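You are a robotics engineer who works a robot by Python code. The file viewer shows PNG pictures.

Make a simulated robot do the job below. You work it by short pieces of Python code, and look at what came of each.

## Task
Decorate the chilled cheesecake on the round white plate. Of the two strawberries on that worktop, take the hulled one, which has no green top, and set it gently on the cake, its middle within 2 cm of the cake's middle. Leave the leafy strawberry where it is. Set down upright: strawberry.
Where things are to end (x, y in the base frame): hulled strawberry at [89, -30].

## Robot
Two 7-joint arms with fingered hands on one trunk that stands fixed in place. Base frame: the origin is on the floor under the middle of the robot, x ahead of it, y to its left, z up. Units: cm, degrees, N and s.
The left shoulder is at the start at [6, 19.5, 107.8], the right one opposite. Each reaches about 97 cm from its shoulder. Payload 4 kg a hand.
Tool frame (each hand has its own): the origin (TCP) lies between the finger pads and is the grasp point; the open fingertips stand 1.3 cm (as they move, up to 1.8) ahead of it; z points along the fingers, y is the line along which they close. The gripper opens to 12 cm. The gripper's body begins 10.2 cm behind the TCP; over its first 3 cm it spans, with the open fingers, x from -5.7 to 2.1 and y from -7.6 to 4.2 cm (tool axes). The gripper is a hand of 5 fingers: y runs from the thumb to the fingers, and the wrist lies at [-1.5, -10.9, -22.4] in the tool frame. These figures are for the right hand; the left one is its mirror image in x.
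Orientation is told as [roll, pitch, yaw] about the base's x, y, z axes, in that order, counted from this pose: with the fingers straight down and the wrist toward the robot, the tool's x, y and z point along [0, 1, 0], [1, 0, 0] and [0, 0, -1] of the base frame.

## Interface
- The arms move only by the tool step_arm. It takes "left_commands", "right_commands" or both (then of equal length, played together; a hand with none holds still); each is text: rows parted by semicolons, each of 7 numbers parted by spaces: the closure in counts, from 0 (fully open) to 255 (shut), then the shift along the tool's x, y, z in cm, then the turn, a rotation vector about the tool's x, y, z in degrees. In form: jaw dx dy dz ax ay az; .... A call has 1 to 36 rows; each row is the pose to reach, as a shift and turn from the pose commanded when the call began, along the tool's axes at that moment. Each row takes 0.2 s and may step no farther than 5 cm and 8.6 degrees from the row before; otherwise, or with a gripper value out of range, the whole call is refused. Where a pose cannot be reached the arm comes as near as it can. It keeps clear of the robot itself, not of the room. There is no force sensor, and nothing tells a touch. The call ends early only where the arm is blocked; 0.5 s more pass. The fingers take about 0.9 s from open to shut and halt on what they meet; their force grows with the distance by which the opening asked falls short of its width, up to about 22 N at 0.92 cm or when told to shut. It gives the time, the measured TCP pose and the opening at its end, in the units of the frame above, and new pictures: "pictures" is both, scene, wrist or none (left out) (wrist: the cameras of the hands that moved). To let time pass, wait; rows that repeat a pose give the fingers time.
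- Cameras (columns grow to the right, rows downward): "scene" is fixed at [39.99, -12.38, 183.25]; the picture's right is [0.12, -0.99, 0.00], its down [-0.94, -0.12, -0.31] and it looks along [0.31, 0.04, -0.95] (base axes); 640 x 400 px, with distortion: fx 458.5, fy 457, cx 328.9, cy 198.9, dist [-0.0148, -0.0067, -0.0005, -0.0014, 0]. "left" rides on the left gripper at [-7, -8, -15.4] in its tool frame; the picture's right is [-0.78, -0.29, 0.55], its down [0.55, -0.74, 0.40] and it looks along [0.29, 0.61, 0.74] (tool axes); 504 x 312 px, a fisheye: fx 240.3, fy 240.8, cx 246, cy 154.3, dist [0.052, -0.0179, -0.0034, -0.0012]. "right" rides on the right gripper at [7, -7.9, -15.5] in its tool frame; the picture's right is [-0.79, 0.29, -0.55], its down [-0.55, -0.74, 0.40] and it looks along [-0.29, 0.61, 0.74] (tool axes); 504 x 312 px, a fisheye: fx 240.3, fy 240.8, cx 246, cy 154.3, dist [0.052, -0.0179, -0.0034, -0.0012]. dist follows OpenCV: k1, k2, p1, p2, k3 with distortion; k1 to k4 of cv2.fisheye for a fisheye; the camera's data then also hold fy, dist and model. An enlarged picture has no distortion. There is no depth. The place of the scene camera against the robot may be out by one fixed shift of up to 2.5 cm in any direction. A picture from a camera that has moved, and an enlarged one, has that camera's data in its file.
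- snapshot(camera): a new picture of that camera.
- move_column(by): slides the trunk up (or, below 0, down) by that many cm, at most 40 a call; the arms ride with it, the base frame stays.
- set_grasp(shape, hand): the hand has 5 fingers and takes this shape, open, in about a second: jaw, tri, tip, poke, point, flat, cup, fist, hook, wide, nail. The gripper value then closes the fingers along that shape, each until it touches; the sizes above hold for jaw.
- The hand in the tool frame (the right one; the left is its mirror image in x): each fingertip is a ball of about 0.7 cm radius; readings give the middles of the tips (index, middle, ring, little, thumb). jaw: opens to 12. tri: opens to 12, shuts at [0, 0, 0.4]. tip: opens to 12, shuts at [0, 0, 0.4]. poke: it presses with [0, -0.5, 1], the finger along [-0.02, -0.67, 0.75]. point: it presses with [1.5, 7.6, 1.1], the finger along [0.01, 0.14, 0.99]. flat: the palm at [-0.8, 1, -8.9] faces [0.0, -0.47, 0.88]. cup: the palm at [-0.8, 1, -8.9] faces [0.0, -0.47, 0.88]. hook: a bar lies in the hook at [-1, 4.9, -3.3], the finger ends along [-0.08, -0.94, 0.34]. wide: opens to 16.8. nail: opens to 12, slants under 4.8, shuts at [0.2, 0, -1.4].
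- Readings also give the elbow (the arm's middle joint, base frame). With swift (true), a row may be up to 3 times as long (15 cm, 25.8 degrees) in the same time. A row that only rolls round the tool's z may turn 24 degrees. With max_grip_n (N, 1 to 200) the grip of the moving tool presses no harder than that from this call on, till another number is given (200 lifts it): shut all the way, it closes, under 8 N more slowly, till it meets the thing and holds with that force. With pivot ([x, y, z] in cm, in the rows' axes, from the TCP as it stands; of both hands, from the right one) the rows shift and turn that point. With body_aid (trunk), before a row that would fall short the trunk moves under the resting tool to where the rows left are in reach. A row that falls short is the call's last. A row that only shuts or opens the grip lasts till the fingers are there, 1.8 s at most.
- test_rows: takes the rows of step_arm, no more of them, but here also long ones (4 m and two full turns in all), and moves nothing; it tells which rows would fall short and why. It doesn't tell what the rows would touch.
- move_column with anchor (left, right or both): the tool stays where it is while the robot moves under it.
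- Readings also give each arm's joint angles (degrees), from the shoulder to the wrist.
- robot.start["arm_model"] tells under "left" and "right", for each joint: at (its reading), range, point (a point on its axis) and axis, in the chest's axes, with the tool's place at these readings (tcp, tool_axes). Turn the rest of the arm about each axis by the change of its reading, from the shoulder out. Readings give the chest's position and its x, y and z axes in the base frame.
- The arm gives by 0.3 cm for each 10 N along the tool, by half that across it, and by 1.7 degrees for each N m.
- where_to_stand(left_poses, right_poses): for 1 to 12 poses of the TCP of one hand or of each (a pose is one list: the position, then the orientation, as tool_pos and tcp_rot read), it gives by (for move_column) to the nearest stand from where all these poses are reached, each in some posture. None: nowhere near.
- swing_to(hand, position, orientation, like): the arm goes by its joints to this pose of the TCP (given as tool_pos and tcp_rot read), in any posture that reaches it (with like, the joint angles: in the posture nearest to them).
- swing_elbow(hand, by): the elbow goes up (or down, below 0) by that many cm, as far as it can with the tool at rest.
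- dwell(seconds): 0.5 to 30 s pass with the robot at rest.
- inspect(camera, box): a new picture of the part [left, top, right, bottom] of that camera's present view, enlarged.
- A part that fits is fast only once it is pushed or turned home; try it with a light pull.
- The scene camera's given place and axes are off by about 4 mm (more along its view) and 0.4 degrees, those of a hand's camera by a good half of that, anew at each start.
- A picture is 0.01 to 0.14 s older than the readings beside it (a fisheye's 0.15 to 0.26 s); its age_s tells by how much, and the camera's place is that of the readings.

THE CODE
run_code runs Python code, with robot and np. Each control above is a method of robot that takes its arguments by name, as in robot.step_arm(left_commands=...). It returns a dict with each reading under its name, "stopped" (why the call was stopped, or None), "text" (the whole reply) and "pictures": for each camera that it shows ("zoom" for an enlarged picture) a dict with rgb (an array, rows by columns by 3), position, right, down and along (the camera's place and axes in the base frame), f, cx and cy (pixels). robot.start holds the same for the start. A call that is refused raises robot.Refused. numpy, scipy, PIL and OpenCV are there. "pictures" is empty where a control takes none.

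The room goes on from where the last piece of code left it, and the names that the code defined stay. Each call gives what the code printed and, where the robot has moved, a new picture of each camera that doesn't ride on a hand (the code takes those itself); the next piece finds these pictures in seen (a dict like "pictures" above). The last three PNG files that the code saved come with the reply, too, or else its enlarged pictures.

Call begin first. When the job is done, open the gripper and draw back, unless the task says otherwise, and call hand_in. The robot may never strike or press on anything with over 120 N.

Request:
begin()

```text
The code runs in /workdir/runs/start0.
time: 0.0
left_tool_pos: [47.9, 9.77, 118.09]
left_tcp_rot: [0.0, 0.1, 0.0]
left_opening: 11.97
left_shape: jaw
left_fingertips: [[-0.64, 6.69, 0.49], [1.04, 6.68, 0.51], [2.85, 6.75, -0.02], [4.33, 6.87, -1.91], [0.07, -6.65, 0.24]]
left_joint angles: [-28.3, -5.5, 9.6, 120.6, -46.0, 53.0, 56.1]
left_elbow: [5.8, 30.91, 141.3]
right_tool_pos: [42.26, -31.23, 111.03]
right_tcp_rot: [0.0, 0.0, 0.0]
right_opening: 11.98
right_shape: jaw
right_fingertips: [[0.68, 6.59, 0.44], [-1.13, 6.66, 0.45], [-2.85, 6.84, 0.03], [-4.28, 6.9, -1.78], [0.01, -6.77, 0.21]]
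right_joint angles: [15.1, -23.1, 15.3, 131.2, -18.9, 34.6, 6.3]
right_elbow: [-4.02, -27.64, 140.66]
trunk travel left (down, up): [-50.0, 9.0]
chest position: [0.14, -0.1, 107.87]
chest axes: [[1.0, 0.0, -0.0006], [0.0, 1.0, 0.0003], [0.0006, -0.0003, 1.0]]
at 0 s; pictures: scene
```

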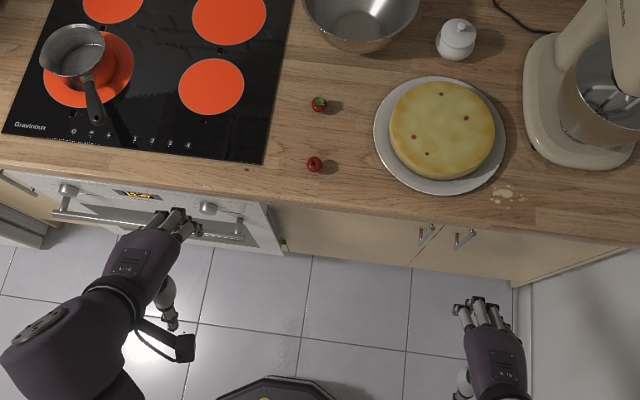

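```python
print(robot.start.keys())
for k,v in robot.start.items():
    if k not in('pictures',): print(k, v)
p=robot.start['pictures']
for k in p: print(k,{a:b for a,b in p[k].items() if a!='rgb'})
r1=robot.inspect(camera='scene',box=[280,85,360,185])
print(r1['text'])
r2=robot.inspect(camera='scene',box=[360,65,520,205])
```

```text
dict_keys(['stopped', 'text', 'time', 'left_tool_pos', 'left_tcp_rot', 'left_opening', 'left_shape', 'left_fingertips', 'left_joint angles', 'left_elbow', 'right_tool_pos', 'right_tcp_rot', 'right_opening', 'right_shape', 'right_fingertips', 'right_joint angles', 'right_elbow', 'trunk travel left (down, up)', 'chest position', 'chest axes', 'pictures', 'arm_model'])
stopped None
text time: 0.0
left_tool_pos: [47.9, 9.77, 118.09]
left_tcp_rot: [0.0, 0.1, 0.0]
left_opening: 11.97
left_shape: jaw
left_fingertips: [[-0.64, 6.69, 0.49], [1.04, 6.68, 0.51], [2.85, 6.75, -0.02], [4.33, 6.87, -1.91], [0.07, -6.65, 0.24]]
left_joint angles: [-28.3, -5.5, 9.6, 120.6, -46.0, 53.0, 56.1]
left_elbow: [5.8, 30.91, 141.3]
right_tool_pos: [42.26, -31.23, 111.03]
right_tcp_rot: [0.0, 0.0, 0.0]
right_opening: 11.98
right_shape: jaw
right_fingertips: [[0.68, 6.59, 0.44], [-1.13, 6.66, 0.45], [-2.85, 6.84, 0.03], [-4.28, 6.9, -1.78], [0.01, -6.77, 0.21]]
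right_joint angles: [15.1, -23.1, 15.3, 131.2, -18.9, 34.6, 6.3]
right_elbow: [-4.02, -27.64, 140.66]
trunk travel left (down, up): [-50.0, 9.0]
chest position: [0.14, -0.1, 107.87]
chest axes: [[1.0, 0.0, -0.0006], [0.0, 1.0, 0.0003], [0.0006, -0.0003, 1.0]]
time 0.0
left_tool_pos [47.9, 9.77, 118.09]
left_tcp_rot [0.0, 0.1, 0.0]
left_opening 11.97
left_shape jaw
left_fingertips [[-0.64, 6.69, 0.49], [1.04, 6.68, 0.51], [2.85, 6.75, -0.02], [4.33, 6.87, -1.91], [0.07, -6.65, 0.24]]
left_joint angles [-28.3, -5.5, 9.6, 120.6, -46.0, 53.0, 56.1]
left_elbow [5.8, 30.91, 141.3]
right_tool_pos [42.26, -31.23, 111.03]
right_tcp_rot [0.0, 0.0, 0.0]
right_opening 11.98
right_shape jaw
right_fingertips [[0.68, 6.59, 0.44], [-1.13, 6.66, 0.45], [-2.85, 6.84, 0.03], [-4.28, 6.9, -1.78], [0.01, -6.77, 0.21]]
right_joint angles [15.1, -23.1, 15.3, 131.2, -18.9, 34.6, 6.3]
right_elbow [-4.02, -27.64, 140.66]
trunk travel left (down, up) [-50.0, 9.0]
chest position [0.14, -0.1, 107.87]
chest axes [[1.0, 0.0, -0.0006], [0.0, 1.0, 0.0003], [0.0006, -0.0003, 1.0]]
arm_model {'left': {'at': [-28.3, -5.47, 9.59, 120.65, -45.96, 52.98, 56.12], 'range': [[-129.0, 129.0], [-84.0, 118.0], [-147.0, 147.0], [2.0, 147.0], [-164.0, 164.0], [-115.0, 115.0], [-172.0, 172.0]], 'point': [[5.94, 13.79, -15.58], [5.93, 19.49, 0.03], [5.04, 23.55, 9.74], [5.91, 30.98, 33.55], [15.28, 23.68, 34.7], [36.86, 11.37, 32.86], [41.08, 11.37, 27.28]], 'axis': [[-0.0006, 0.3431, 0.9393], [0.4742, 0.8271, -0.3019], [0.0845, -0.384, -0.9195], [0.6136, 0.7471, -0.2557], [-0.7185, 0.6625, 0.2116], [0.6619, 0.558, 0.5004], [-0.603, 0.0, 0.7977]], 'slides': [False, False, False, False, False, False, False], 'tcp': [47.75, 9.86, 10.51], 'tool_axes': [[-0.0006, 1.0, -0.0004], [1.0, 0.0006, 0.0015], [0.0015, -0.0004, -1.0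]]}, 'right': {'at': [15.13, -23.15, 15.3, 131.16, -18.89, 34.62, 6.33], 'range': [[-129.0, 129.0], [-84.0, 118.0], [-147.0, 147.0], [2.0, 147.0], [-164.0, 164.0], [-115.0, 115.0], [-172.0, 172.0]], 'point': [[5.94, -13.74, -15.58], [5.93, -19.44, 0.04], [1.92, -21.75, 9.54], [-3.97, -27.55, 33.07], [7.95, -27.73, 32.94], [31.29, -32.67, 25.75], [35.5, -32.67, 20.16]], 'axis': [[0.0006, 0.3427, -0.9395], [0.2608, 0.9069, 0.3309], [-0.3801, -0.2187, 0.8987], [0.0173, 0.9698, 0.2433], [0.9464, 0.0626, -0.3169], [-0.088, 0.9939, -0.0666], [0.6023, -0.0002, -0.7983]], 'slides': [False, False, False, False, False, False, False], 'tcp': [42.16, -31.17, 3.39], 'tool_axes': [[0.0, 1.0, -0.0002], [1.0, 0.0, 0.0006], [0.0006, -0.0002, -1.0]]}}
scene {'position': array([ 39.99, -12.38, 183.25]), 'right': array([ 0.1225, -0.9925,  0.    ]), 'down': array([-0.9426, -0.1163, -0.313 ]), 'along': array([ 0.3107,  0.0383, -0.9497]), 'f': 458.5, 'cx': 328.9, 'cy': 198.9, 'fy': 457.0, 'dist': array([-0.0148, -0.0067, -0.0005, -0.0014,  0.    ]), 'model': 'radial', 'age_s': 0.112}
right {'position': array([ 34.46, -24.34, 126.49]), 'right': array([ 0.2905, -0.7853,  0.5467]), 'down': array([-0.735, -0.549, -0.398]), 'along': array([ 0.6127, -0.2862, -0.7367]), 'f': 240.3, 'cx': 246.0, 'cy': 154.3, 'fy': 240.8, 'dist': array([ 0.052 , -0.0179, -0.0034, -0.0012]), 'model': 'fisheye', 'age_s': 0.203}
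left {'position': array([ 39.83,   2.81, 133.59]), 'right': array([-0.2896, -0.7849, -0.5477]), 'down': array([-0.7358,  0.5485, -0.3971]), 'along': array([ 0.6121,  0.288 , -0.7365]), 'f': 240.3, 'cx': 246.0, 'cy': 154.3, 'fy': 240.8, 'dist': array([ 0.052 , -0.0179, -0.0034, -0.0012]), 'model': 'fisheye', 'age_s': 0.177}
3.95 times; it has an f, cx and cy of its own
at 0 s; pictures: 002_zoom.png, 003_zoom.png
```

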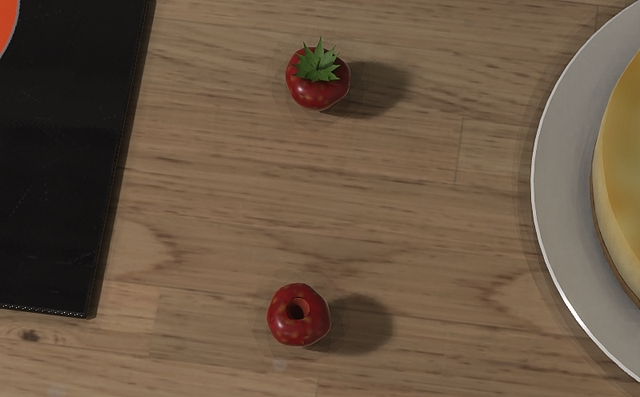

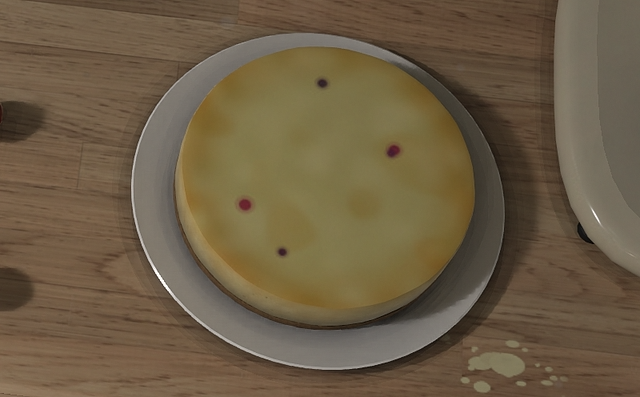

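```python
import cv2
from PIL import Image
from scipy.spatial.transform import Rotation as Rot
def save(p,name,s=1):
    im=Image.fromarray(np.asarray(p['rgb']).astype(np.uint8))
    if s!=1: im=im.resize((int(im.width*s),int(im.height*s)),Image.LANCZOS)
    im.save(name)
def ray(p,u,v):
    f=p['f'];fy=p.get('fy',f)
    K=np.array([[f,0,p['cx']],[0,fy,p['cy']],[0,0,1.]])
    pt=np.array([[[u,v]]],float)
    m=p.get('model')
    if m=='fisheye': x,y=cv2.fisheye.undistortPoints(pt,K,np.array(p['dist'],float))[0,0]
    elif m=='radial': x,y=cv2.undistortPoints(pt,K,np.array(p['dist'],float))[0,0]
    else: x,y=(u-p['cx'])/f,(v-p['cy'])/fy
    d=x*np.array(p['right'])+y*np.array(p['down'])+np.array(p['along'])
    return np.array(p['position'],float),d/np.linalg.norm(d)
def onz(p,u,v,z):
    o,d=ray(p,u,v); return o+d*(z-o[2])/d[2]
def tri(rs):
    A=np.zeros((3,3));b=np.zeros(3)
    for o,d in rs:
        M=np.eye(3)-np.outer(d,d);A+=M;b+=M@o
    X=np.linalg.solve(A,b)
    return X,[float(np.linalg.norm(np.cross(X-o,d))) for o,d in rs]
def proj(p,X):
    X=np.atleast_2d(np.array(X,float))-np.array(p['position'])
    c=np.stack([X@np.array(p['right']),X@np.array(p['down']),X@np.array(p['along'])],1)
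    f=p['f'];fy=p.get('fy',f)
    K=np.array([[f,0,p['cx']],[0,fy,p['cy']],[0,0,1.]])
    m=p.get('model')
    if m=='fisheye': return cv2.fisheye.projectPoints(c[None],np.zeros(3),np.zeros(3),K,np.array(p['dist'],float))[0][0]
    d=np.array(p['dist'],float) if m=='radial' else np.zeros(5)
    return cv2.projectPoints(c,np.zeros(3),np.zeros(3),K,d)[0][:,0]
P0=robot.start['pictures']
save(P0['left'],'l.png',2);save(P0['right'],'r.png',2)
z1=r1['pictures']['zoom'];z2=r2['pictures']['zoom']
print({a:b for a,b in z1.items() if a!='rgb'})
for z in (85,88,90,92,95): print(z,onz(z1,298,309,z),onz(z2,328,178,z))
```

```text
{'position': array([ 39.99, -12.38, 183.25]), 'right': array([ 0.1225, -0.9925,  0.    ]), 'down': array([-0.9426, -0.1163, -0.313 ]), 'along': array([ 0.3107,  0.0383, -0.9497]), 'f': 1810.8, 'cx': 354.8, 'cy': 451.7, 'age_s': 0.112}
85 [80.47165684 -4.03201949 85.        ] [ 93.27338086 -33.26721379  85.        ]
88 [79.23557571 -4.28691966 88.        ] [ 91.6464074  -32.62943627  88.        ]
90 [78.41152163 -4.4568531  90.        ] [ 90.56175843 -32.20425126  90.        ]
92 [77.58746755 -4.62678655 92.        ] [ 89.47710945 -31.77906624  92.        ]
95 [76.35138642 -4.88168672 95.        ] [ 87.85013599 -31.14128872  95.        ]
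at 0 s; pictures: l.png, r.png
```

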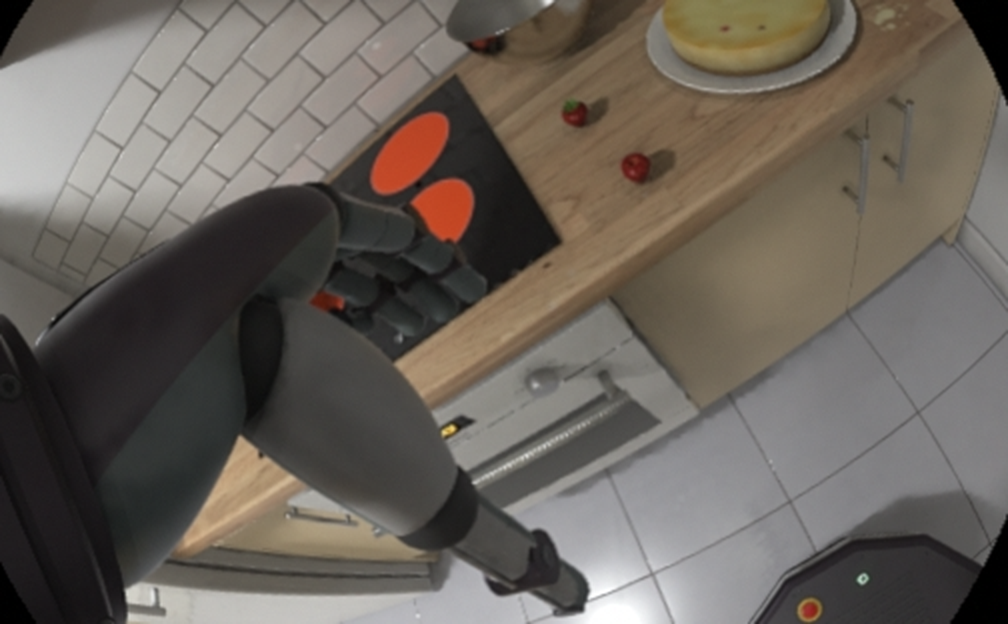

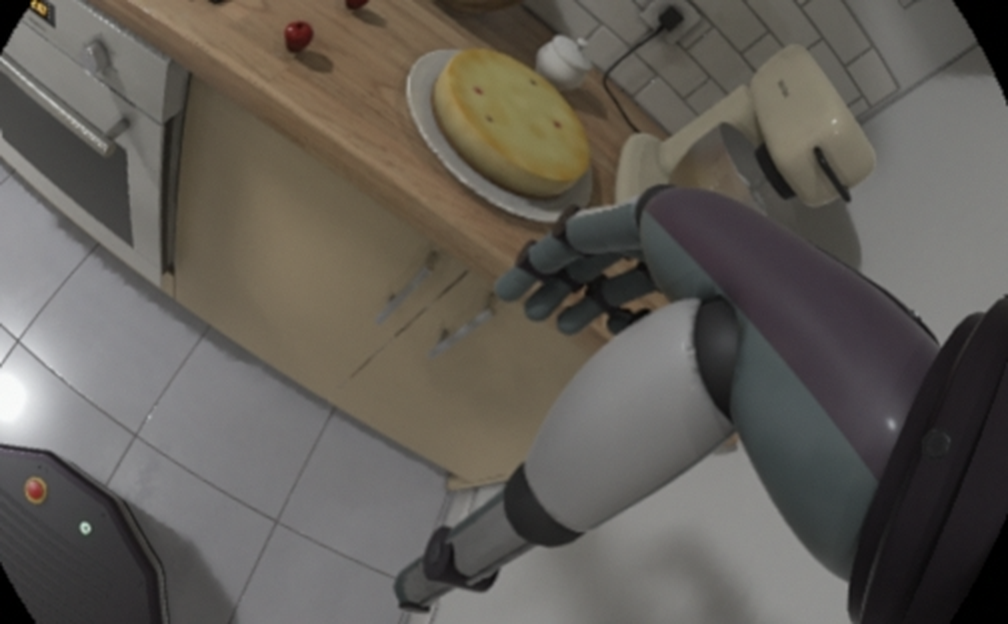

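```python
def d2(U,V,s=2): return ((U+.5)/s-.5,(V+.5)/s-.5)
L,R=P0['left'],P0['right']
for name,l,r,s in [('hulled',(636,167),(298,36),(z1,299,315)),('red near',(725,28),(478,91),(z2,245,204)),('dark near',(761,27),(489,119),(z2,282,252))]:
    rl,rr,rs=ray(L,*d2(*l)),ray(R,*d2(*r)),ray(*s)
    print(name,tri([rl,rr]),tri([rl,rr,rs]))
for name,r,s in [('far red',(557,124),(z2,393,151)),('far dark',(534,82),(z2,322,83))]:
    print(name,tri([ray(R,*d2(*r)),ray(*s)]))
print(tri([ray(L,*d2(575,113)),ray(z1,318,80)]))
```

```text
hulled (array([78.46179008, -3.84464582, 93.07606093]), [0.0325534675859327, 0.032553467585940105]) (array([76.88384198, -4.35154659, 94.17636642]), [0.8265173569902278, 0.18919033998522417, 0.7294114131667335])
red near (array([ 86.37683476, -24.1675279 ,  95.985542  ]), [0.012095585122754536, 0.012095585122761956]) (array([ 84.54533371, -24.11217134,  96.95538492]), [0.8814844118059723, 0.09905146390469116, 0.8729558734902444])
dark near (array([ 82.91768973, -27.17281484,  95.94074936]), [0.006590607317574528, 0.006590607317566292]) (array([ 81.09007473, -27.02175117,  96.95969234]), [0.9258221092663951, 0.11605710607824062, 0.9398485769026516])
far red (array([ 89.07782853, -34.80402506,  97.8769771 ]), [0.39213468249352396, 0.3921346824935331])
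far dark (array([ 94.14905698, -29.43181713,  97.90166746]), [0.2810366588865319, 0.281036658886524])
(array([90.5003526 , -3.31260719, 94.76395065]), [0.8831826647744483, 0.8831826647744458])
at 0 s; pictures: none, as the robot has not moved
```

```python
R0=np.array([[0,1,0],[1,0,0],[0,0,-1.]]).T
def Rm(rpy): return Rot.from_euler('xyz',rpy,degrees=True).as_matrix()@R0
cmd={h:[np.array(robot.start[h+'_tool_pos'],float),Rm(robot.start[h+'_tcp_rot'])] for h in('left','right')}
jaw={'left':0,'right':0}
def mkrows(h,pos,rpy=None,j=None,step=3.0,astep=6.0,hold=0,Rt=None):
    p0,Ra=cmd[h]
    Rb=Rt if Rt is not None else (Ra if rpy is None else Rm(rpy))
    d=Ra.T@(np.array(pos,float)-p0); rv=Rot.from_matrix(Ra.T@Rb).as_rotvec(degrees=True)
    n=max(1,int(np.ceil(max(np.linalg.norm(d)/step,np.linalg.norm(rv)/astep))))
    j=jaw[h] if j is None else j
    rows=[[j,*(d*k/n),*(rv*k/n)] for k in range(1,n+1)]
    rows+= [rows[-1]]*hold
    return '; '.join('%d %.3f %.3f %.3f %.3f %.3f %.3f'%tuple(r) for r in rows),Rb,j
def show(r,h):
    print('stopped',r['stopped'],'t',r['time'],h,r[h+'_tool_pos'],r[h+'_tcp_rot'],'open',r[h+'_opening'],'elbow',r[h+'_elbow'],'q',r[h+'_joint angles'])
    print('   tips',r[h+'_fingertips'])
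def go(h,pos,rpy=None,j=None,step=3.0,astep=6.0,hold=0,pictures='none',Rt=None,**kw):
    txt,Rb,j=mkrows(h,pos,rpy,j,step,astep,hold,Rt)
    a={h+'_commands':txt}
    if pictures!='none': a['pictures']=pictures
    r=robot.step_arm(**a,**kw)
    cmd[h]=[np.array(pos,float),Rb];jaw[h]=j
    show(r,h)
    if r['stopped'] or np.linalg.norm(np.array(r[h+'_tool_pos'])-pos)>0.6:
        print('!!',r['text'])
    return r
def test(h,pos,rpy=None):
    txt,_,_=mkrows(h,pos,rpy)
    print(robot.test_rows(**{h+'_commands':txt})['text'])
r=robot.set_grasp(shape='tri',hand='right');show(r,'right')
test('right',[68,-12,108],[0,0,0])
test('right',[78.5,-3.8,93.5],[0,0,0])
test('right',[89,-30,98.5],[0,0,0])
print(robot.where_to_stand(right_poses=[[78.5,-3.8,93.5,0,0,0],[78.5,-3.8,105,0,0,0],[89,-30,98.5,0,0,0],[89,-30,108,0,0,0]])['text'])
```

```text
stopped None t 0.9 right [42.23, -31.26, 111.07] [0.0, 0.0, 0.0] open 11.98 elbow [-4.02, -27.64, 140.66] q [15.1, -23.2, 15.2, 131.1, -18.8, 34.7, 6.3]
   tips [[0.89, 6.72, 0.53], [-0.97, 6.68, 0.57], [-2.37, -1.19, -5.9], [-3.93, -1.21, -6.8], [0.0, -6.75, 0.07]]
every row is in reach
right fingertips at the last pose, as now bent (base frame): [[74.7, -11.1, 107.6], [74.7, -12.9, 107.6], [66.9, -14.4, 114.0], [66.8, -15.9, 114.9], [61.3, -12.0, 108.0]]
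every row is in reach
right fingertips at the last pose, as now bent (base frame): [[85.2, -2.9, 93.1], [85.2, -4.7, 93.1], [77.4, -6.2, 99.5], [77.3, -7.7, 100.4], [71.8, -3.8, 93.5]]
right hand would fall short: row 17 (row 17: the arm is stretched; short by 2.6 cm and 0.0 degrees; no clear posture reaches the last pose from here; it does with the tool turned by [0.0, -30.0, 0.0] degrees about the base axes; with body_aid the robot looks for a place from which the rows are in reach)
right fingertips at the last pose, as now bent (base frame): [[95.7, -29.1, 98.1], [95.7, -30.9, 98.1], [87.9, -32.4, 104.5], [87.8, -33.9, 105.4], [82.3, -30.0, 98.5]]
by: None
at 1 s; pictures: scene
```

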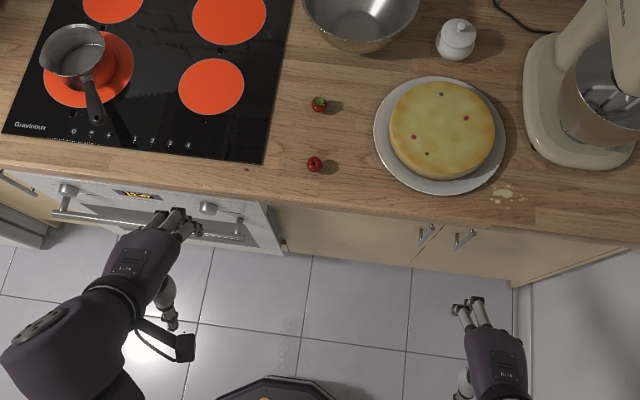

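```python
def zoomat(cam,X,half=25,p=None):
    p=robot.snapshot(camera=cam)['pictures'][cam] if p is None else p
    u,v=proj(p,X)[0]
    H,W=p['rgb'].shape[:2]
    hw=half*1.6
    l=int(np.clip(u-hw,0,W-2*hw));t=int(np.clip(v-half,0,H-2*half))
    return robot.inspect(camera=cam,box=[l,t,int(l+2*hw),int(t+2*half)])['pictures']['zoom']
S=np.array([78.5,-3.8,93.1])
za=zoomat('left',S,22);zb=zoomat('right',S,22)
for z in(za,zb):print({a:b for a,b in z.items() if a!='rgb'},z['rgb'].shape)
```

```text
{'position': array([ 39.87,   2.83, 133.59]), 'right': array([-0.29  , -0.7848, -0.5477]), 'down': array([-0.736 ,  0.5487, -0.3965]), 'along': array([ 0.6117,  0.2881, -0.7368]), 'f': 1491.2, 'cx': -227.5, 'cy': 728.8, 'age_s': 0.181} (504, 504, 3)
{'position': array([ 34.44, -24.37, 126.54]), 'right': array([ 0.2902, -0.7855,  0.5466]), 'down': array([-0.7352, -0.5487, -0.398 ]), 'along': array([ 0.6125, -0.2863, -0.7367]), 'f': 1191.1, 'cx': 843.8, 'cy': 1036.9, 'age_s': 0.207} (504, 504, 3)
at 1 s; pictures: 011_zoom.png, 013_zoom.png
```

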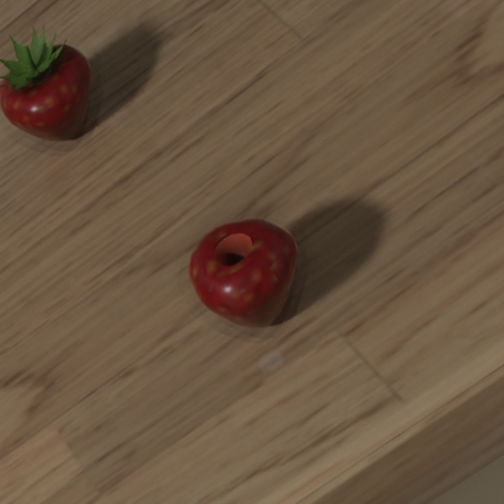

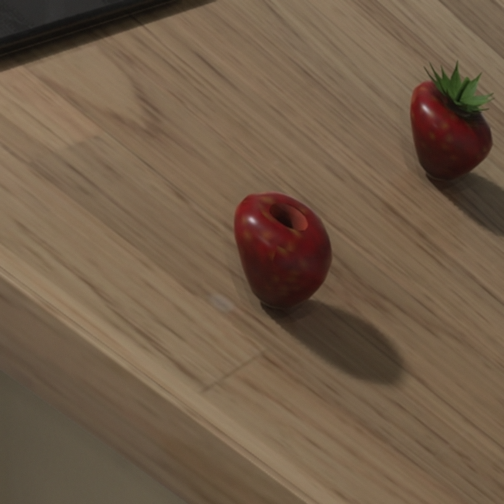

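```python
for n,a,b in [('hole',(233.5,249),(287,215)),('spot',(270,360),(221,301)),('j1',(341,335),(266,353)),('j2',(403,402),(203,392))]:
    print(n,tri([ray(za,*a),ray(zb,*b)]))
r=robot.move_column(by=8);print(r['text'])
for h in('left','right'): cmd[h]=[np.array(r[h+'_tool_pos'],float),Rm(r[h+'_tcp_rot'])]
```

```text
hole (array([78.23607255, -3.82739191, 94.4321502 ]), [0.15000937331785572, 0.15000937331784941])
spot (array([76.51048362, -2.95563208, 90.63695806]), [0.15832022978862031, 0.15832022978861066])
j1 (array([75.79965424, -5.26539491, 90.48018983]), [0.22275463971597206, 0.2227546397159861])
j2 (array([71.84191945, -5.25789129, 90.58510268]), [0.20540477331564186, 0.20540477331561582])
time: 2.4
left_tool_pos: [48.02, 9.83, 126.19]
left_tcp_rot: [0.0, 0.1, 0.1]
left_opening: 11.97
left_shape: jaw
left_fingertips: [[-0.64, 6.69, 0.49], [1.04, 6.68, 0.51], [2.85, 6.75, -0.02], [4.33, 6.87, -1.91], [0.07, -6.65, 0.24]]
left_joint angles: [-28.5, -5.4, 9.4, 120.6, -46.0, 53.0, 56.1]
left_elbow: [6.17, 30.82, 149.13]
right_tool_pos: [42.16, -31.16, 118.95]
right_tcp_rot: [0.0, 0.3, 0.0]
right_opening: 11.97
right_shape: tri
right_fingertips: [[0.89, 6.72, 0.53], [-0.97, 6.68, 0.57], [-2.4, -1.02, -6.49], [-3.77, -1.07, -7.34], [0.0, -6.75, 0.07]]
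right_joint angles: [15.3, -23.1, 15.4, 131.2, -18.7, 34.6, 6.1]
right_elbow: [-3.73, -27.59, 148.8]
trunk travel left (down, up): [-58.0, 1.0]
chest position: [0.05, -0.02, 115.82]
chest axes: [[1.0, 0.0, -0.0006], [0.0, 1.0, 0.0003], [0.0006, -0.0003, 1.0]]
at 2 s; pictures: scene
```

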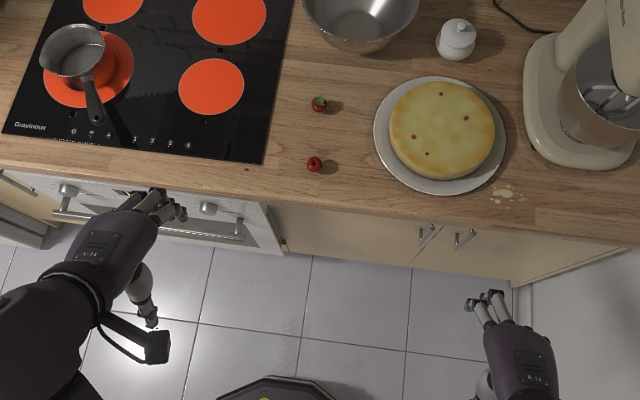

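```python
test('left',[55,22,104],[0,-35,-30])
test('right',[70,-8,108],[0,-8,0])
print(robot.where_to_stand(right_poses=[[78.5,-3.8,93.3,0,-8,0],[78.5,-3.8,105,0,-8,0],[89,-30,98.5,0,-8,0],[89,-30,104,0,-8,0]])['text'])
for rpy in([0,-4,0],[0,-6,0],[0,-8,0],[0,-10,0],[0,-12,0],[0,-8,-10],[0,-5,-10]):
    print(rpy);test('right',[89.5,-30,98.5],rpy)
```

```text
every row is in reach
left fingertips at the last pose, as now bent (base frame): [[59.6, 18.6, 107.5], [60.4, 20.1, 107.5], [61.1, 21.6, 108.0], [61.0, 23.4, 109.5], [50.2, 24.7, 100.1]]
every row is in reach
right fingertips at the last pose, as now bent (base frame): [[76.8, -7.1, 108.8], [76.8, -8.9, 108.8], [68.2, -10.4, 114.6], [68.0, -11.8, 115.4], [63.5, -8.0, 107.3]]
by: None
[0, -4, 0]
every row is in reach
right fingertips at the last pose, as now bent (base frame): [[96.4, -29.1, 98.9], [96.4, -30.9, 98.9], [88.2, -32.4, 105.3], [88.0, -33.8, 106.1], [83.0, -30.0, 98.3]]
[0, -6, 0]
every row is in reach
right fingertips at the last pose, as now bent (base frame): [[96.4, -29.1, 99.2], [96.4, -30.9, 99.2], [88.0, -32.4, 105.3], [87.8, -33.8, 106.1], [83.0, -30.0, 98.1]]
[0, -8, 0]
every row is in reach
right fingertips at the last pose, as now bent (base frame): [[96.4, -29.1, 99.4], [96.4, -30.9, 99.4], [87.8, -32.4, 105.2], [87.5, -33.8, 106.0], [83.1, -30.0, 97.9]]
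[0, -10, 0]
every row is in reach
right fingertips at the last pose, as now bent (base frame): [[96.4, -29.1, 99.6], [96.4, -30.9, 99.6], [87.5, -32.4, 105.1], [87.3, -33.8, 105.9], [83.1, -30.0, 97.6]]
[0, -12, 0]
every row is in reach
right fingertips at the last pose, as now bent (base frame): [[96.3, -29.1, 99.9], [96.3, -30.9, 99.9], [87.3, -32.4, 105.1], [87.1, -33.8, 105.8], [83.2, -30.0, 97.4]]
[0, -8, -10]
every row is in reach
right fingertips at the last pose, as now bent (base frame): [[96.4, -30.3, 99.4], [96.1, -32.1, 99.4], [87.4, -32.1, 105.2], [86.9, -33.4, 106.0], [83.2, -28.9, 97.9]]
[0, -5, -10]
every row is in reach
right fingertips at the last pose, as now bent (base frame): [[96.5, -30.3, 99.0], [96.1, -32.1, 99.0], [87.7, -32.1, 105.3], [87.3, -33.5, 106.1], [83.1, -28.9, 98.2]]
at 2 s; pictures: scene
```

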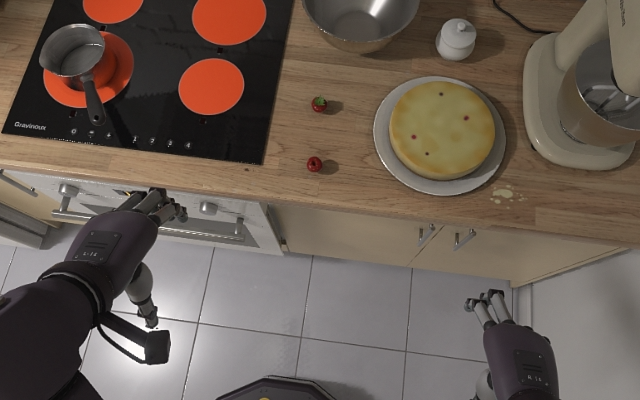

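```python
r=go('left',[55,22,104],[0,-35,-30],pictures='wrist')
pl=r['pictures']['left'];save(pl,'l.png',2)
print(pl['position'],pl['along'])
zc=zoomat('left',[78.3,-3.8,92.5],20)
```

```text
stopped None t 6.6 left [55.01, 22.17, 103.99] [0.0, -35.3, -30.1] open 11.97 elbow [6.56, 54.7, 118.44] q [-85.1, -64.1, -101.3, 138.4, -164.8, 14.2, 72.6]
   tips [[-0.64, 6.69, 0.49], [1.04, 6.68, 0.51], [2.85, 6.75, -0.02], [4.33, 6.87, -1.91], [0.07, -6.65, 0.24]]
[ 38.16  23.8  112.19] [ 0.9445 -0.2153 -0.2481]
at 7 s; pictures: scene, l.png
```

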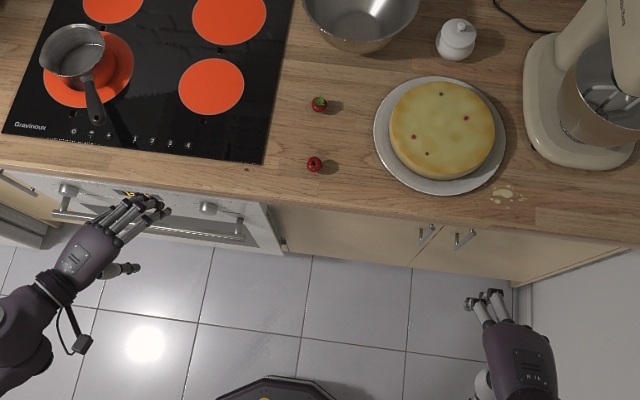

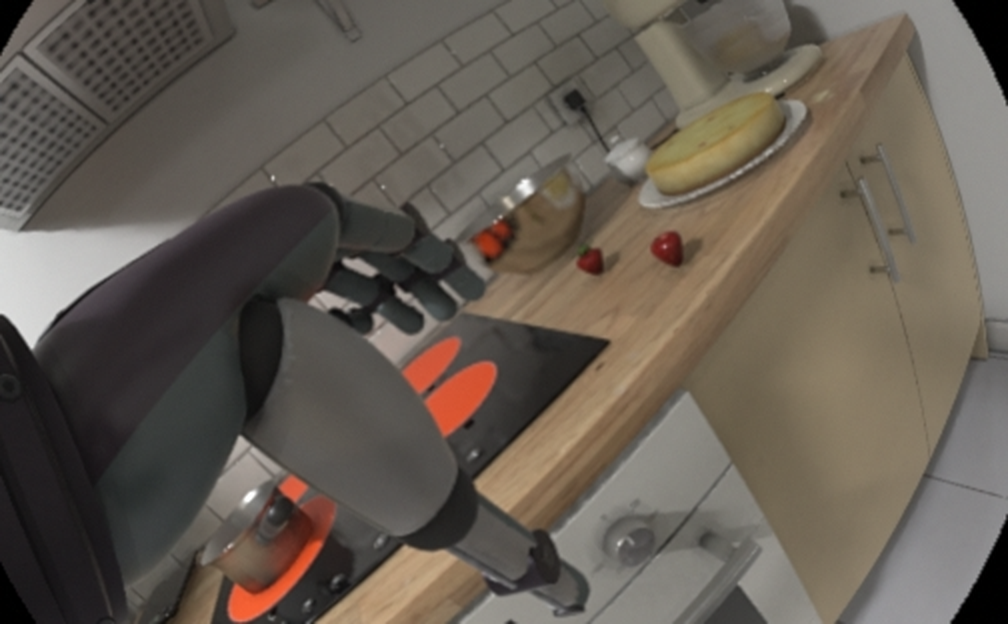

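```python
def upright(p,X,half=4.0,N=640,grid=True):
    X=np.array(X,float);o=np.array(p['position'],float)
    a=X-o;D=np.linalg.norm(a);a/=D
    rt=np.cross(a,[0,0,1.]);rt/=np.linalg.norm(rt);dn=np.cross(a,rt)
    f=N/2/half*D;c=(N-1)/2
    uu,vv=np.meshgrid(np.arange(N),np.arange(N))
    pts=o+((uu.reshape(-1,1)-c)/f*rt+(vv.reshape(-1,1)-c)/f*dn+a)*D
    if p.get('model') is None:
        Y=pts-o;w=Y@np.array(p['along']);m=np.stack([Y@np.array(p['right'])/w*p['f']+p['cx'],Y@np.array(p['down'])/w*p['f']+p['cy']],1)
    else: m=proj(p,pts)
    m=m.reshape(N,N,2).astype(np.float32)
    im=cv2.remap(np.ascontiguousarray(p['rgb']).astype(np.uint8),m[...,0],m[...,1],cv2.INTER_CUBIC)
    q=dict(rgb=im,position=o,right=rt,down=dn,along=a,f=f,cx=c,cy=c)
    return q
def gsave(q,name,marks=(),gamma=0.75):
    im=(255*(q['rgb']/255.)**gamma).astype(np.uint8).copy()
    for X in marks:
        u,v=proj(q,X)[0];cv2.drawMarker(im,(int(round(u)),int(round(v))),(0,255,255),cv2.MARKER_CROSS,12,1)
    Image.fromarray(im).save(name)
qc=upright(zc,[78.3,-3.8,92.5]);gsave(qc,'a.png',[[78.24,-3.83,94.43],[78.24,-3.83,90.55]])
r=go('right',[68,-10,106],[0,-5,-8],pictures='wrist')
pr=r['pictures']['right'];save(pr,'r.png',2)
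zd=zoomat('right',[78.3,-3.8,92.5],40)
qd=upright(zd,[78.3,-3.8,92.5]);gsave(qd,'b.png',[[78.24,-3.83,94.43],[78.24,-3.83,90.55]])
```

```text
stopped None t 10.1 right [68.12, -9.95, 106.3] [0.1, -5.3, -7.9] open 11.97 elbow [28.76, -32.49, 139.81] q [15.8, 35.3, 38.3, 111.7, -101.3, 47.5, 93.2]
   tips [[0.89, 6.72, 0.53], [-0.97, 6.68, 0.57], [-2.4, -1.02, -6.49], [-3.77, -1.07, -7.34], [0.0, -6.75, 0.07]]
at 10 s; pictures: scene, a.png, r.png, b.png
```

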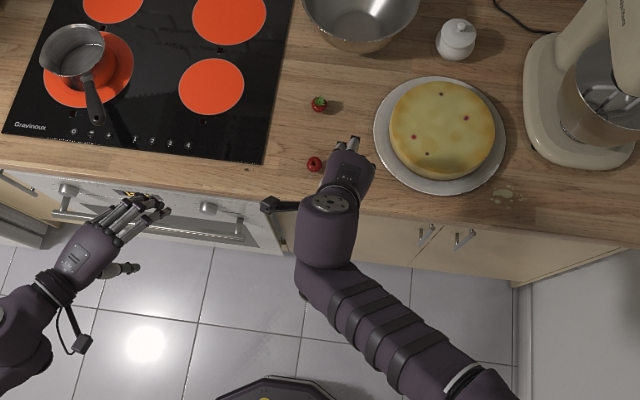

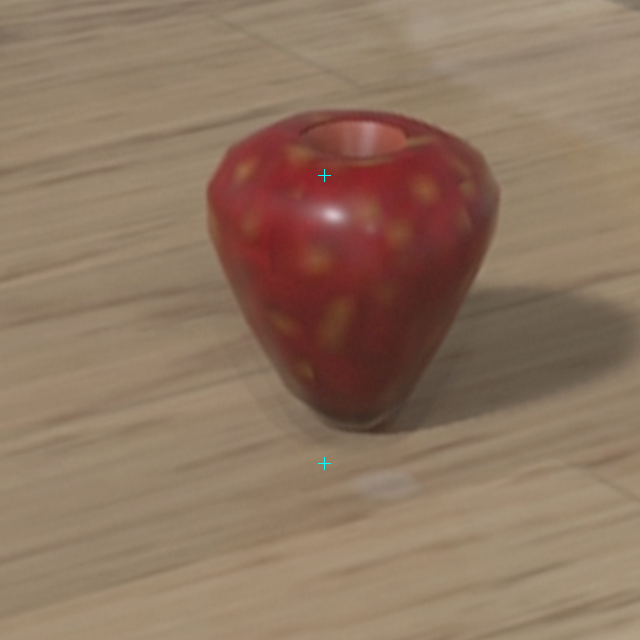

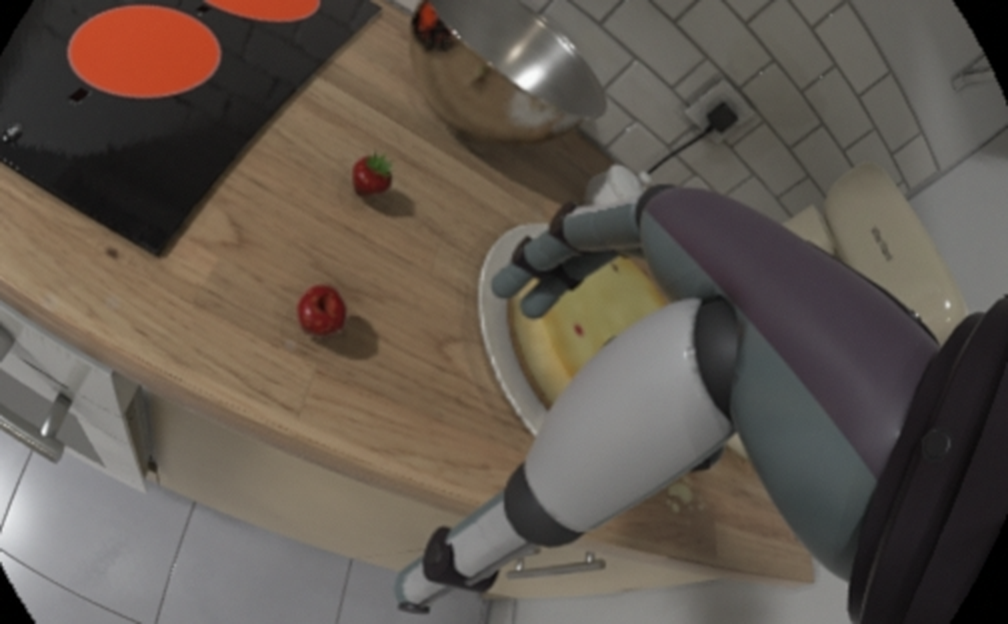

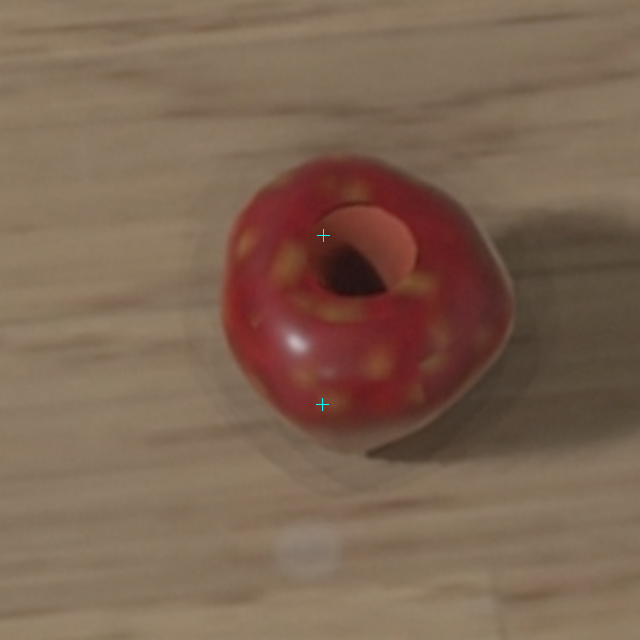

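```python
print('hole',tri([ray(qc,356,139),ray(qd,365,250)]))
print('spot',tri([ray(qc,387,486),ray(qd,309,550)]))
r=go('right',[84,-10,107],[0,-5,-8],j=120,pictures='wrist')
pr=r['pictures']['right'];save(pr,'r.png',2)
C=[78.5,-4.3,93.5]
ze=zoomat('right',C,40)
qe=upright(ze,C);gsave(qe,'a.png');print(qe['position'],qe['right'],qe['down'])
```

```text
hole (array([77.78560823, -4.16015168, 94.90657875]), [0.15372336027845052, 0.1537233602784649])
spot (array([75.88870543, -3.291324  , 91.1919193 ]), [0.13794133956076343, 0.13794133956076213])
stopped None t 11.9 right [84.14, -9.95, 107.42] [0.1, -5.0, -7.9] open 6.36 elbow [37.63, -25.76, 130.26] q [5.4, 58.8, 37.9, 66.0, -90.0, 51.9, 62.8]
   tips [[0.91, 3.8, 0.47], [-0.99, 3.83, 0.36], [-2.4, -1.02, -6.49], [-3.73, -1.15, -7.28], [-0.03, -3.97, 0.36]]
[ 75.97  -1.96 122.09] [-0.67900289 -0.7341356   0.        ] [-0.7288596   0.67412311 -0.11967341]
at 12 s; pictures: scene, r.png, a.png
```

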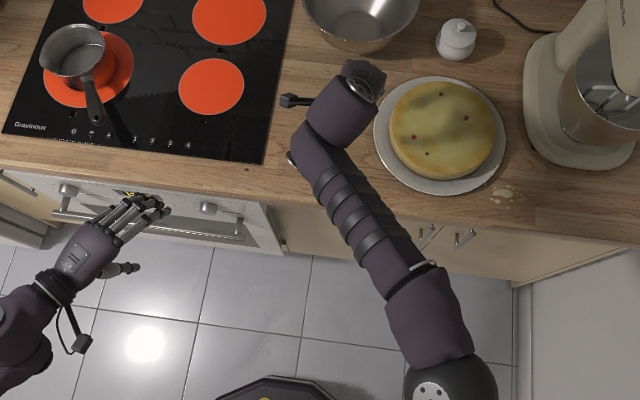

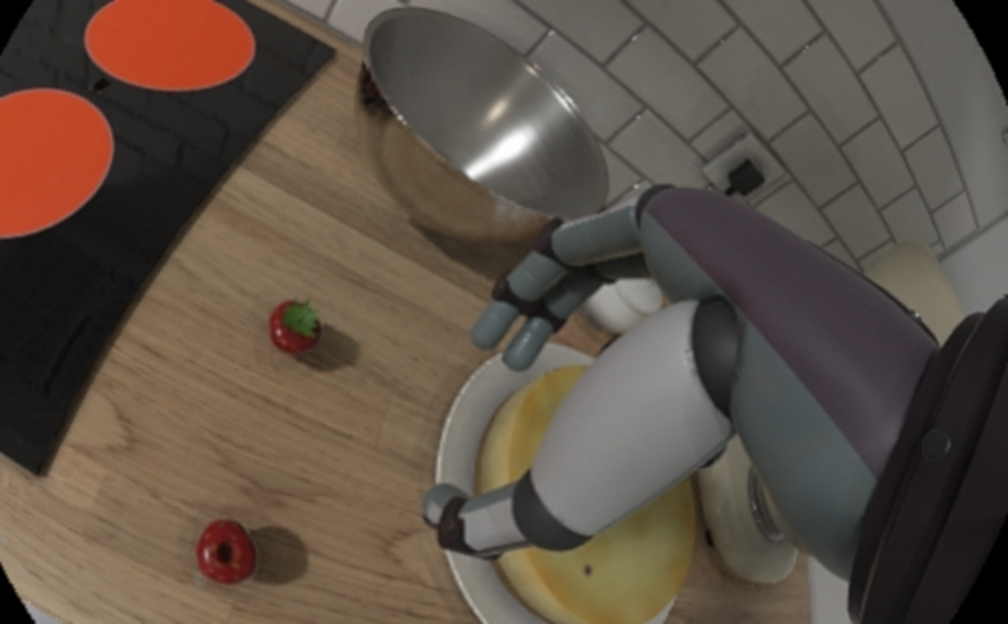

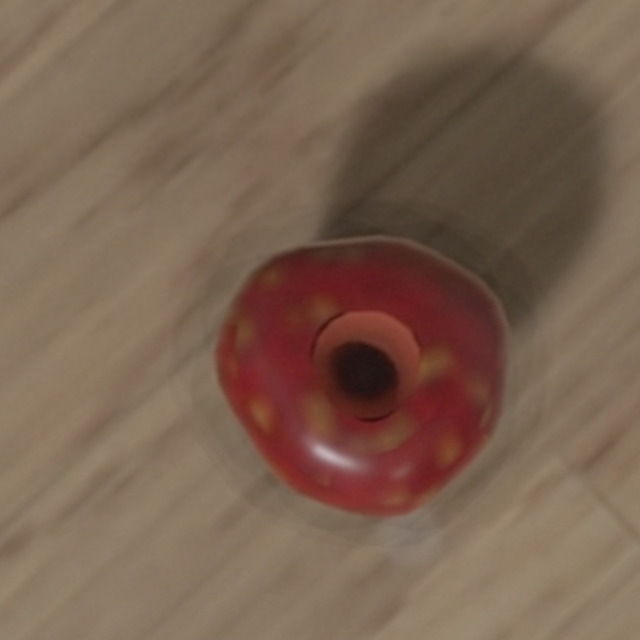

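```python
hr=[ray(qe,367,364),ray(qd,365,250),ray(zb,287,215),ray(qc,356,139),ray(za,233.5,249)]
print('hole',tri(hr[:2]),tri(hr[:3]),tri(hr),sep='\n')
sr=[ray(qe,410,538),ray(qd,309,550),ray(zb,221,301),ray(qc,387,486),ray(za,270,360)]
print('spot',tri(sr[:2]),tri(sr[:3]),tri(sr),sep='\n')
def redmask(im,thr=1.75):
    a=cv2.GaussianBlur(im,(0,0),1.5).astype(float)+1
    m=(a[...,0]/a[...,1]>thr).astype(np.uint8)
    n,lab,st,_=cv2.connectedComponentsWithStats(m)
    k=1+np.argmax(st[1:,4]);cs,_=cv2.findContours((lab==k).astype(np.uint8),cv2.RETR_EXTERNAL,cv2.CHAIN_APPROX_NONE)
    return cv2.convexHull(cs[0])[:,0]
hull=redmask(qe['rgb'])
out=np.array([onz(qe,u,v,94.0) for u,v in hull])
for a in range(-60,91,10):
    d=np.array([np.cos(np.radians(a)),np.sin(np.radians(a))]);s=out[:,:2]@d
    print(a,round(s.max()-s.min(),2))
M=cv2.moments(out[:,:2].astype(np.float32));cen=np.array([M['m10'],M['m01']])/M['m00'];print(cen)
im=np.full((640,640,3),255,np.uint8)
pp=np.stack([320-(out[:,1]-cen[1])*120,320-(out[:,0]-cen[0])*120],1).astype(np.int32)
cv2.polylines(im,[pp],True,(200,0,0),2);cv2.drawMarker(im,(320,320),(0,0,0));Image.fromarray(im).save('a.png')
```

```text
hole
(array([77.59818972, -4.24155449, 94.98248265]), [0.010391450281802357, 0.010391450281801337])
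(array([77.57657104, -4.23149348, 95.06670712]), [0.018299132364396287, 0.03218692861149009, 0.018132756357890474])
(array([77.6753184 , -4.06228597, 94.9416855 ]), [0.187421877384221, 0.1994436309489406, 0.11417447110714049, 0.14593412314880524, 0.38421099503631595])
spot
(array([75.72620956, -3.37708981, 91.28339381]), [0.0009261302908179336, 0.000926130290817244])
(array([75.72111911, -3.39269723, 91.4285327 ]), [0.024008901143194605, 0.06692101798666315, 0.07350653302563653])
(array([75.83041579, -3.21199504, 91.2595095 ]), [0.19528642217165662, 0.18757900248738754, 0.18586744396649446, 0.1017851575287107, 0.3994183545087957])
-60 3.33
-50 3.36
-40 3.36
-30 3.43
-20 3.5
-10 3.5
0 3.47
10 3.49
20 3.51
30 3.51
40 3.51
50 3.51
60 3.51
70 3.46
80 3.41
90 3.39
[77.62287643 -4.20524417]
at 12 s; pictures: a.png
```

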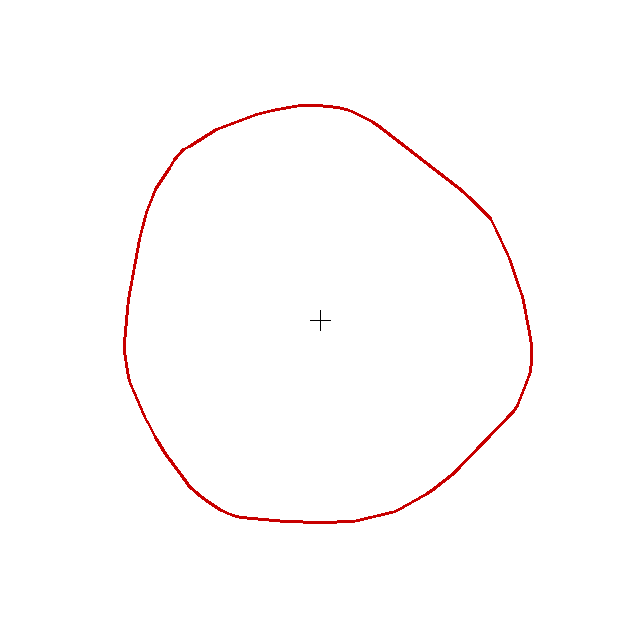

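```python
def tips(r,h='right'):
    return np.array(r[h+'_tool_pos'])+np.array(r[h+'_fingertips'])@Rm(r[h+'_tcp_rot']).T
def circ(q,name,Xs,rad=0.7,marks=(),gamma=0.75):
    im=(255*(q['rgb']/255.)**gamma).astype(np.uint8).copy()
    for X in Xs:
        u,v=proj(q,X)[0];D=np.linalg.norm(X-q['position'])
        cv2.circle(im,(int(round(u)),int(round(v))),int(round(q['f']*rad/D)),(0,255,0),1)
    for X in marks:
        u,v=proj(q,X)[0];cv2.drawMarker(im,(int(round(u)),int(round(v))),(0,255,255),cv2.MARKER_CROSS,12,1)
    Image.fromarray(im).save(name)
RPY=[0,-3,-5]
r=go('right',[77.5,-4.25,99.5],RPY,j=135,step=2)
T=tips(r);print(T)
B=np.array([77.6,-4.22,94.0])
def look(r,X,hl=5.5,hr=5.5,marks=(),wl=24,wr=62):
    T=tips(r)[[0,1,4]]
    zl=zoomat('left',X,wl);ql=upright(zl,X,hl);circ(ql,'a.png',T,marks=marks)
    zr=zoomat('right',X,wr);qr=upright(zr,X,hr);circ(qr,'b.png',T,marks=marks)
    return ql,qr
ql1,qr1=look(r,[77.6,-4.2,96.5],7,6,marks=[[77.6,-4.23,95.0],[77.6,-4.23,91.3]],wl=30,wr=70)
```

```text
stopped None t 13.6 right [77.82, -4.23, 99.65] [-0.3, -3.4, -4.8] open 5.74 elbow [37.14, -26.71, 131.15] q [6.6, 56.6, 34.3, 85.9, -100.7, 48.4, 81.8]
   tips [[0.77, 3.48, 0.51], [-0.95, 3.56, 0.51], [-2.39, -1.0, -6.63], [-3.73, -1.15, -7.28], [-0.05, -3.65, 0.49]]
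[[ 81.37627687  -3.75860924  99.34326625]
 [ 81.31139983  -5.47919122  99.35700077]
 [ 76.23562224  -6.46049816 106.22142489]
 [ 75.93574136  -7.77659878 106.86837977]
 [ 74.21374698  -3.97992441  98.94466226]]
at 14 s; pictures: scene, a.png, b.png
```

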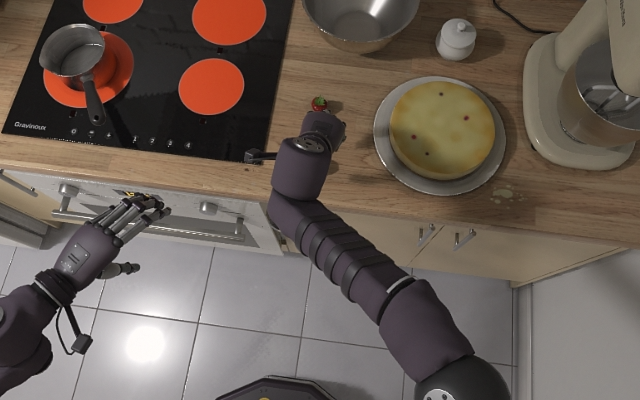

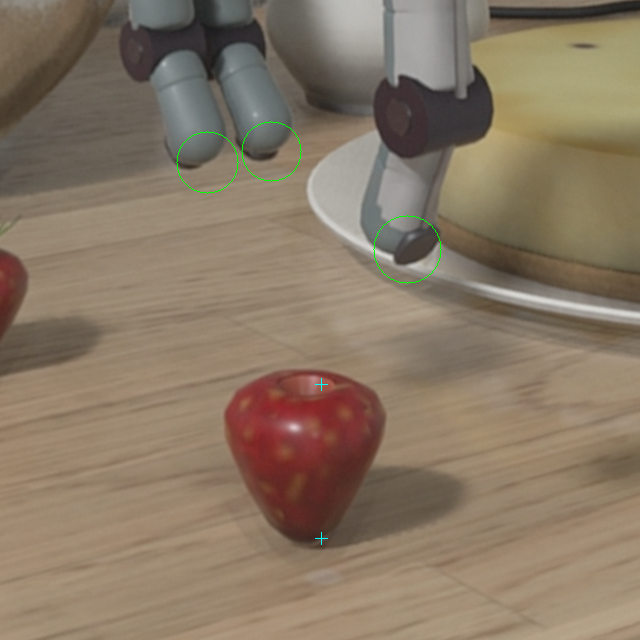

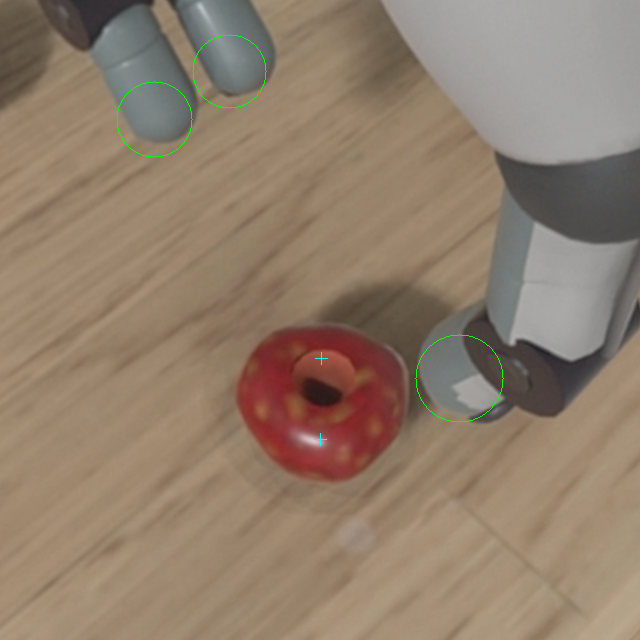

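```python
for n,a,b in [('index',(194,136),(162,106)),('middle',(262,127),(238,60)),('thumb',(396,222),(461,373)),('hole',(305,385),(324,377)),('spot',(323,577),(356,537))]:
    print(n,tri([ray(ql1,*a),ray(qr1,*b)]))
print(T[[0,1,4]])
print('hole right only',tri([ray(qr1,324,377),hr[1],hr[2]]))
```

```text
index (array([ 81.10325652,  -3.52448144, 100.0293932 ]), [0.23032716013511279, 0.2303271601351148])
middle (array([ 80.95084324,  -5.19790067, 100.05187324]), [0.17864275318742145, 0.17864275318742065])
thumb (array([74.08504008, -3.67903606, 99.61147788]), [0.0737809216734241, 0.0737809216734283])
hole (array([77.25468907, -3.7664697 , 95.19000472]), [0.1648539116863076, 0.164853911686322])
spot (array([75.43168434, -2.96137611, 91.50120388]), [0.1746612550179723, 0.17466125501795268])
[[81.37627687 -3.75860924 99.34326625]
 [81.31139983 -5.47919122 99.35700077]
 [74.21374698 -3.97992441 98.94466226]]
hole right only (array([77.43670845, -4.16733264, 95.05669674]), [0.25793412809385885, 0.11721938374723793, 0.1407198323862868])
at 14 s; pictures: none, as the robot has not moved
```

```python
r=go('right',[77.27,-4.1,96.5],RPY,step=1)
r=go('right',[77.27,-4.1,94.3],RPY,step=0.6,hold=1)
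ql2,qr2=look(r,[77.5,-4.1,94],5.5,5.5,wl=24,wr=70)
print(tips(r)[[0,1,4]])
```

```text
stopped None t 14.9 right [77.56, -4.13, 96.93] [-0.3, -3.3, -5.0] open 5.74 elbow [37.67, -26.58, 129.74] q [6.9, 58.4, 32.5, 86.7, -104.0, 46.8, 85.2]
   tips [[0.77, 3.48, 0.51], [-0.95, 3.56, 0.51], [-2.39, -1.0, -6.63], [-3.73, -1.15, -7.28], [-0.05, -3.65, 0.49]]
stopped None t 16.3 right [77.43, -4.07, 94.52] [-0.3, -3.3, -5.0] open 5.74 elbow [38.12, -26.47, 128.69] q [7.1, 60.1, 31.0, 87.0, -106.9, 45.7, 88.0]
   tips [[0.77, 3.48, 0.51], [-0.95, 3.56, 0.51], [-2.39, -1.0, -6.63], [-3.73, -1.15, -7.28], [-0.05, -3.65, 0.49]]
[[80.98736203 -3.61097871 94.20715046]
 [80.91650319 -5.33132582 94.22074651]
 [73.823421   -3.80723095 93.82097188]]
at 16 s; pictures: scene, a.png, b.png
```

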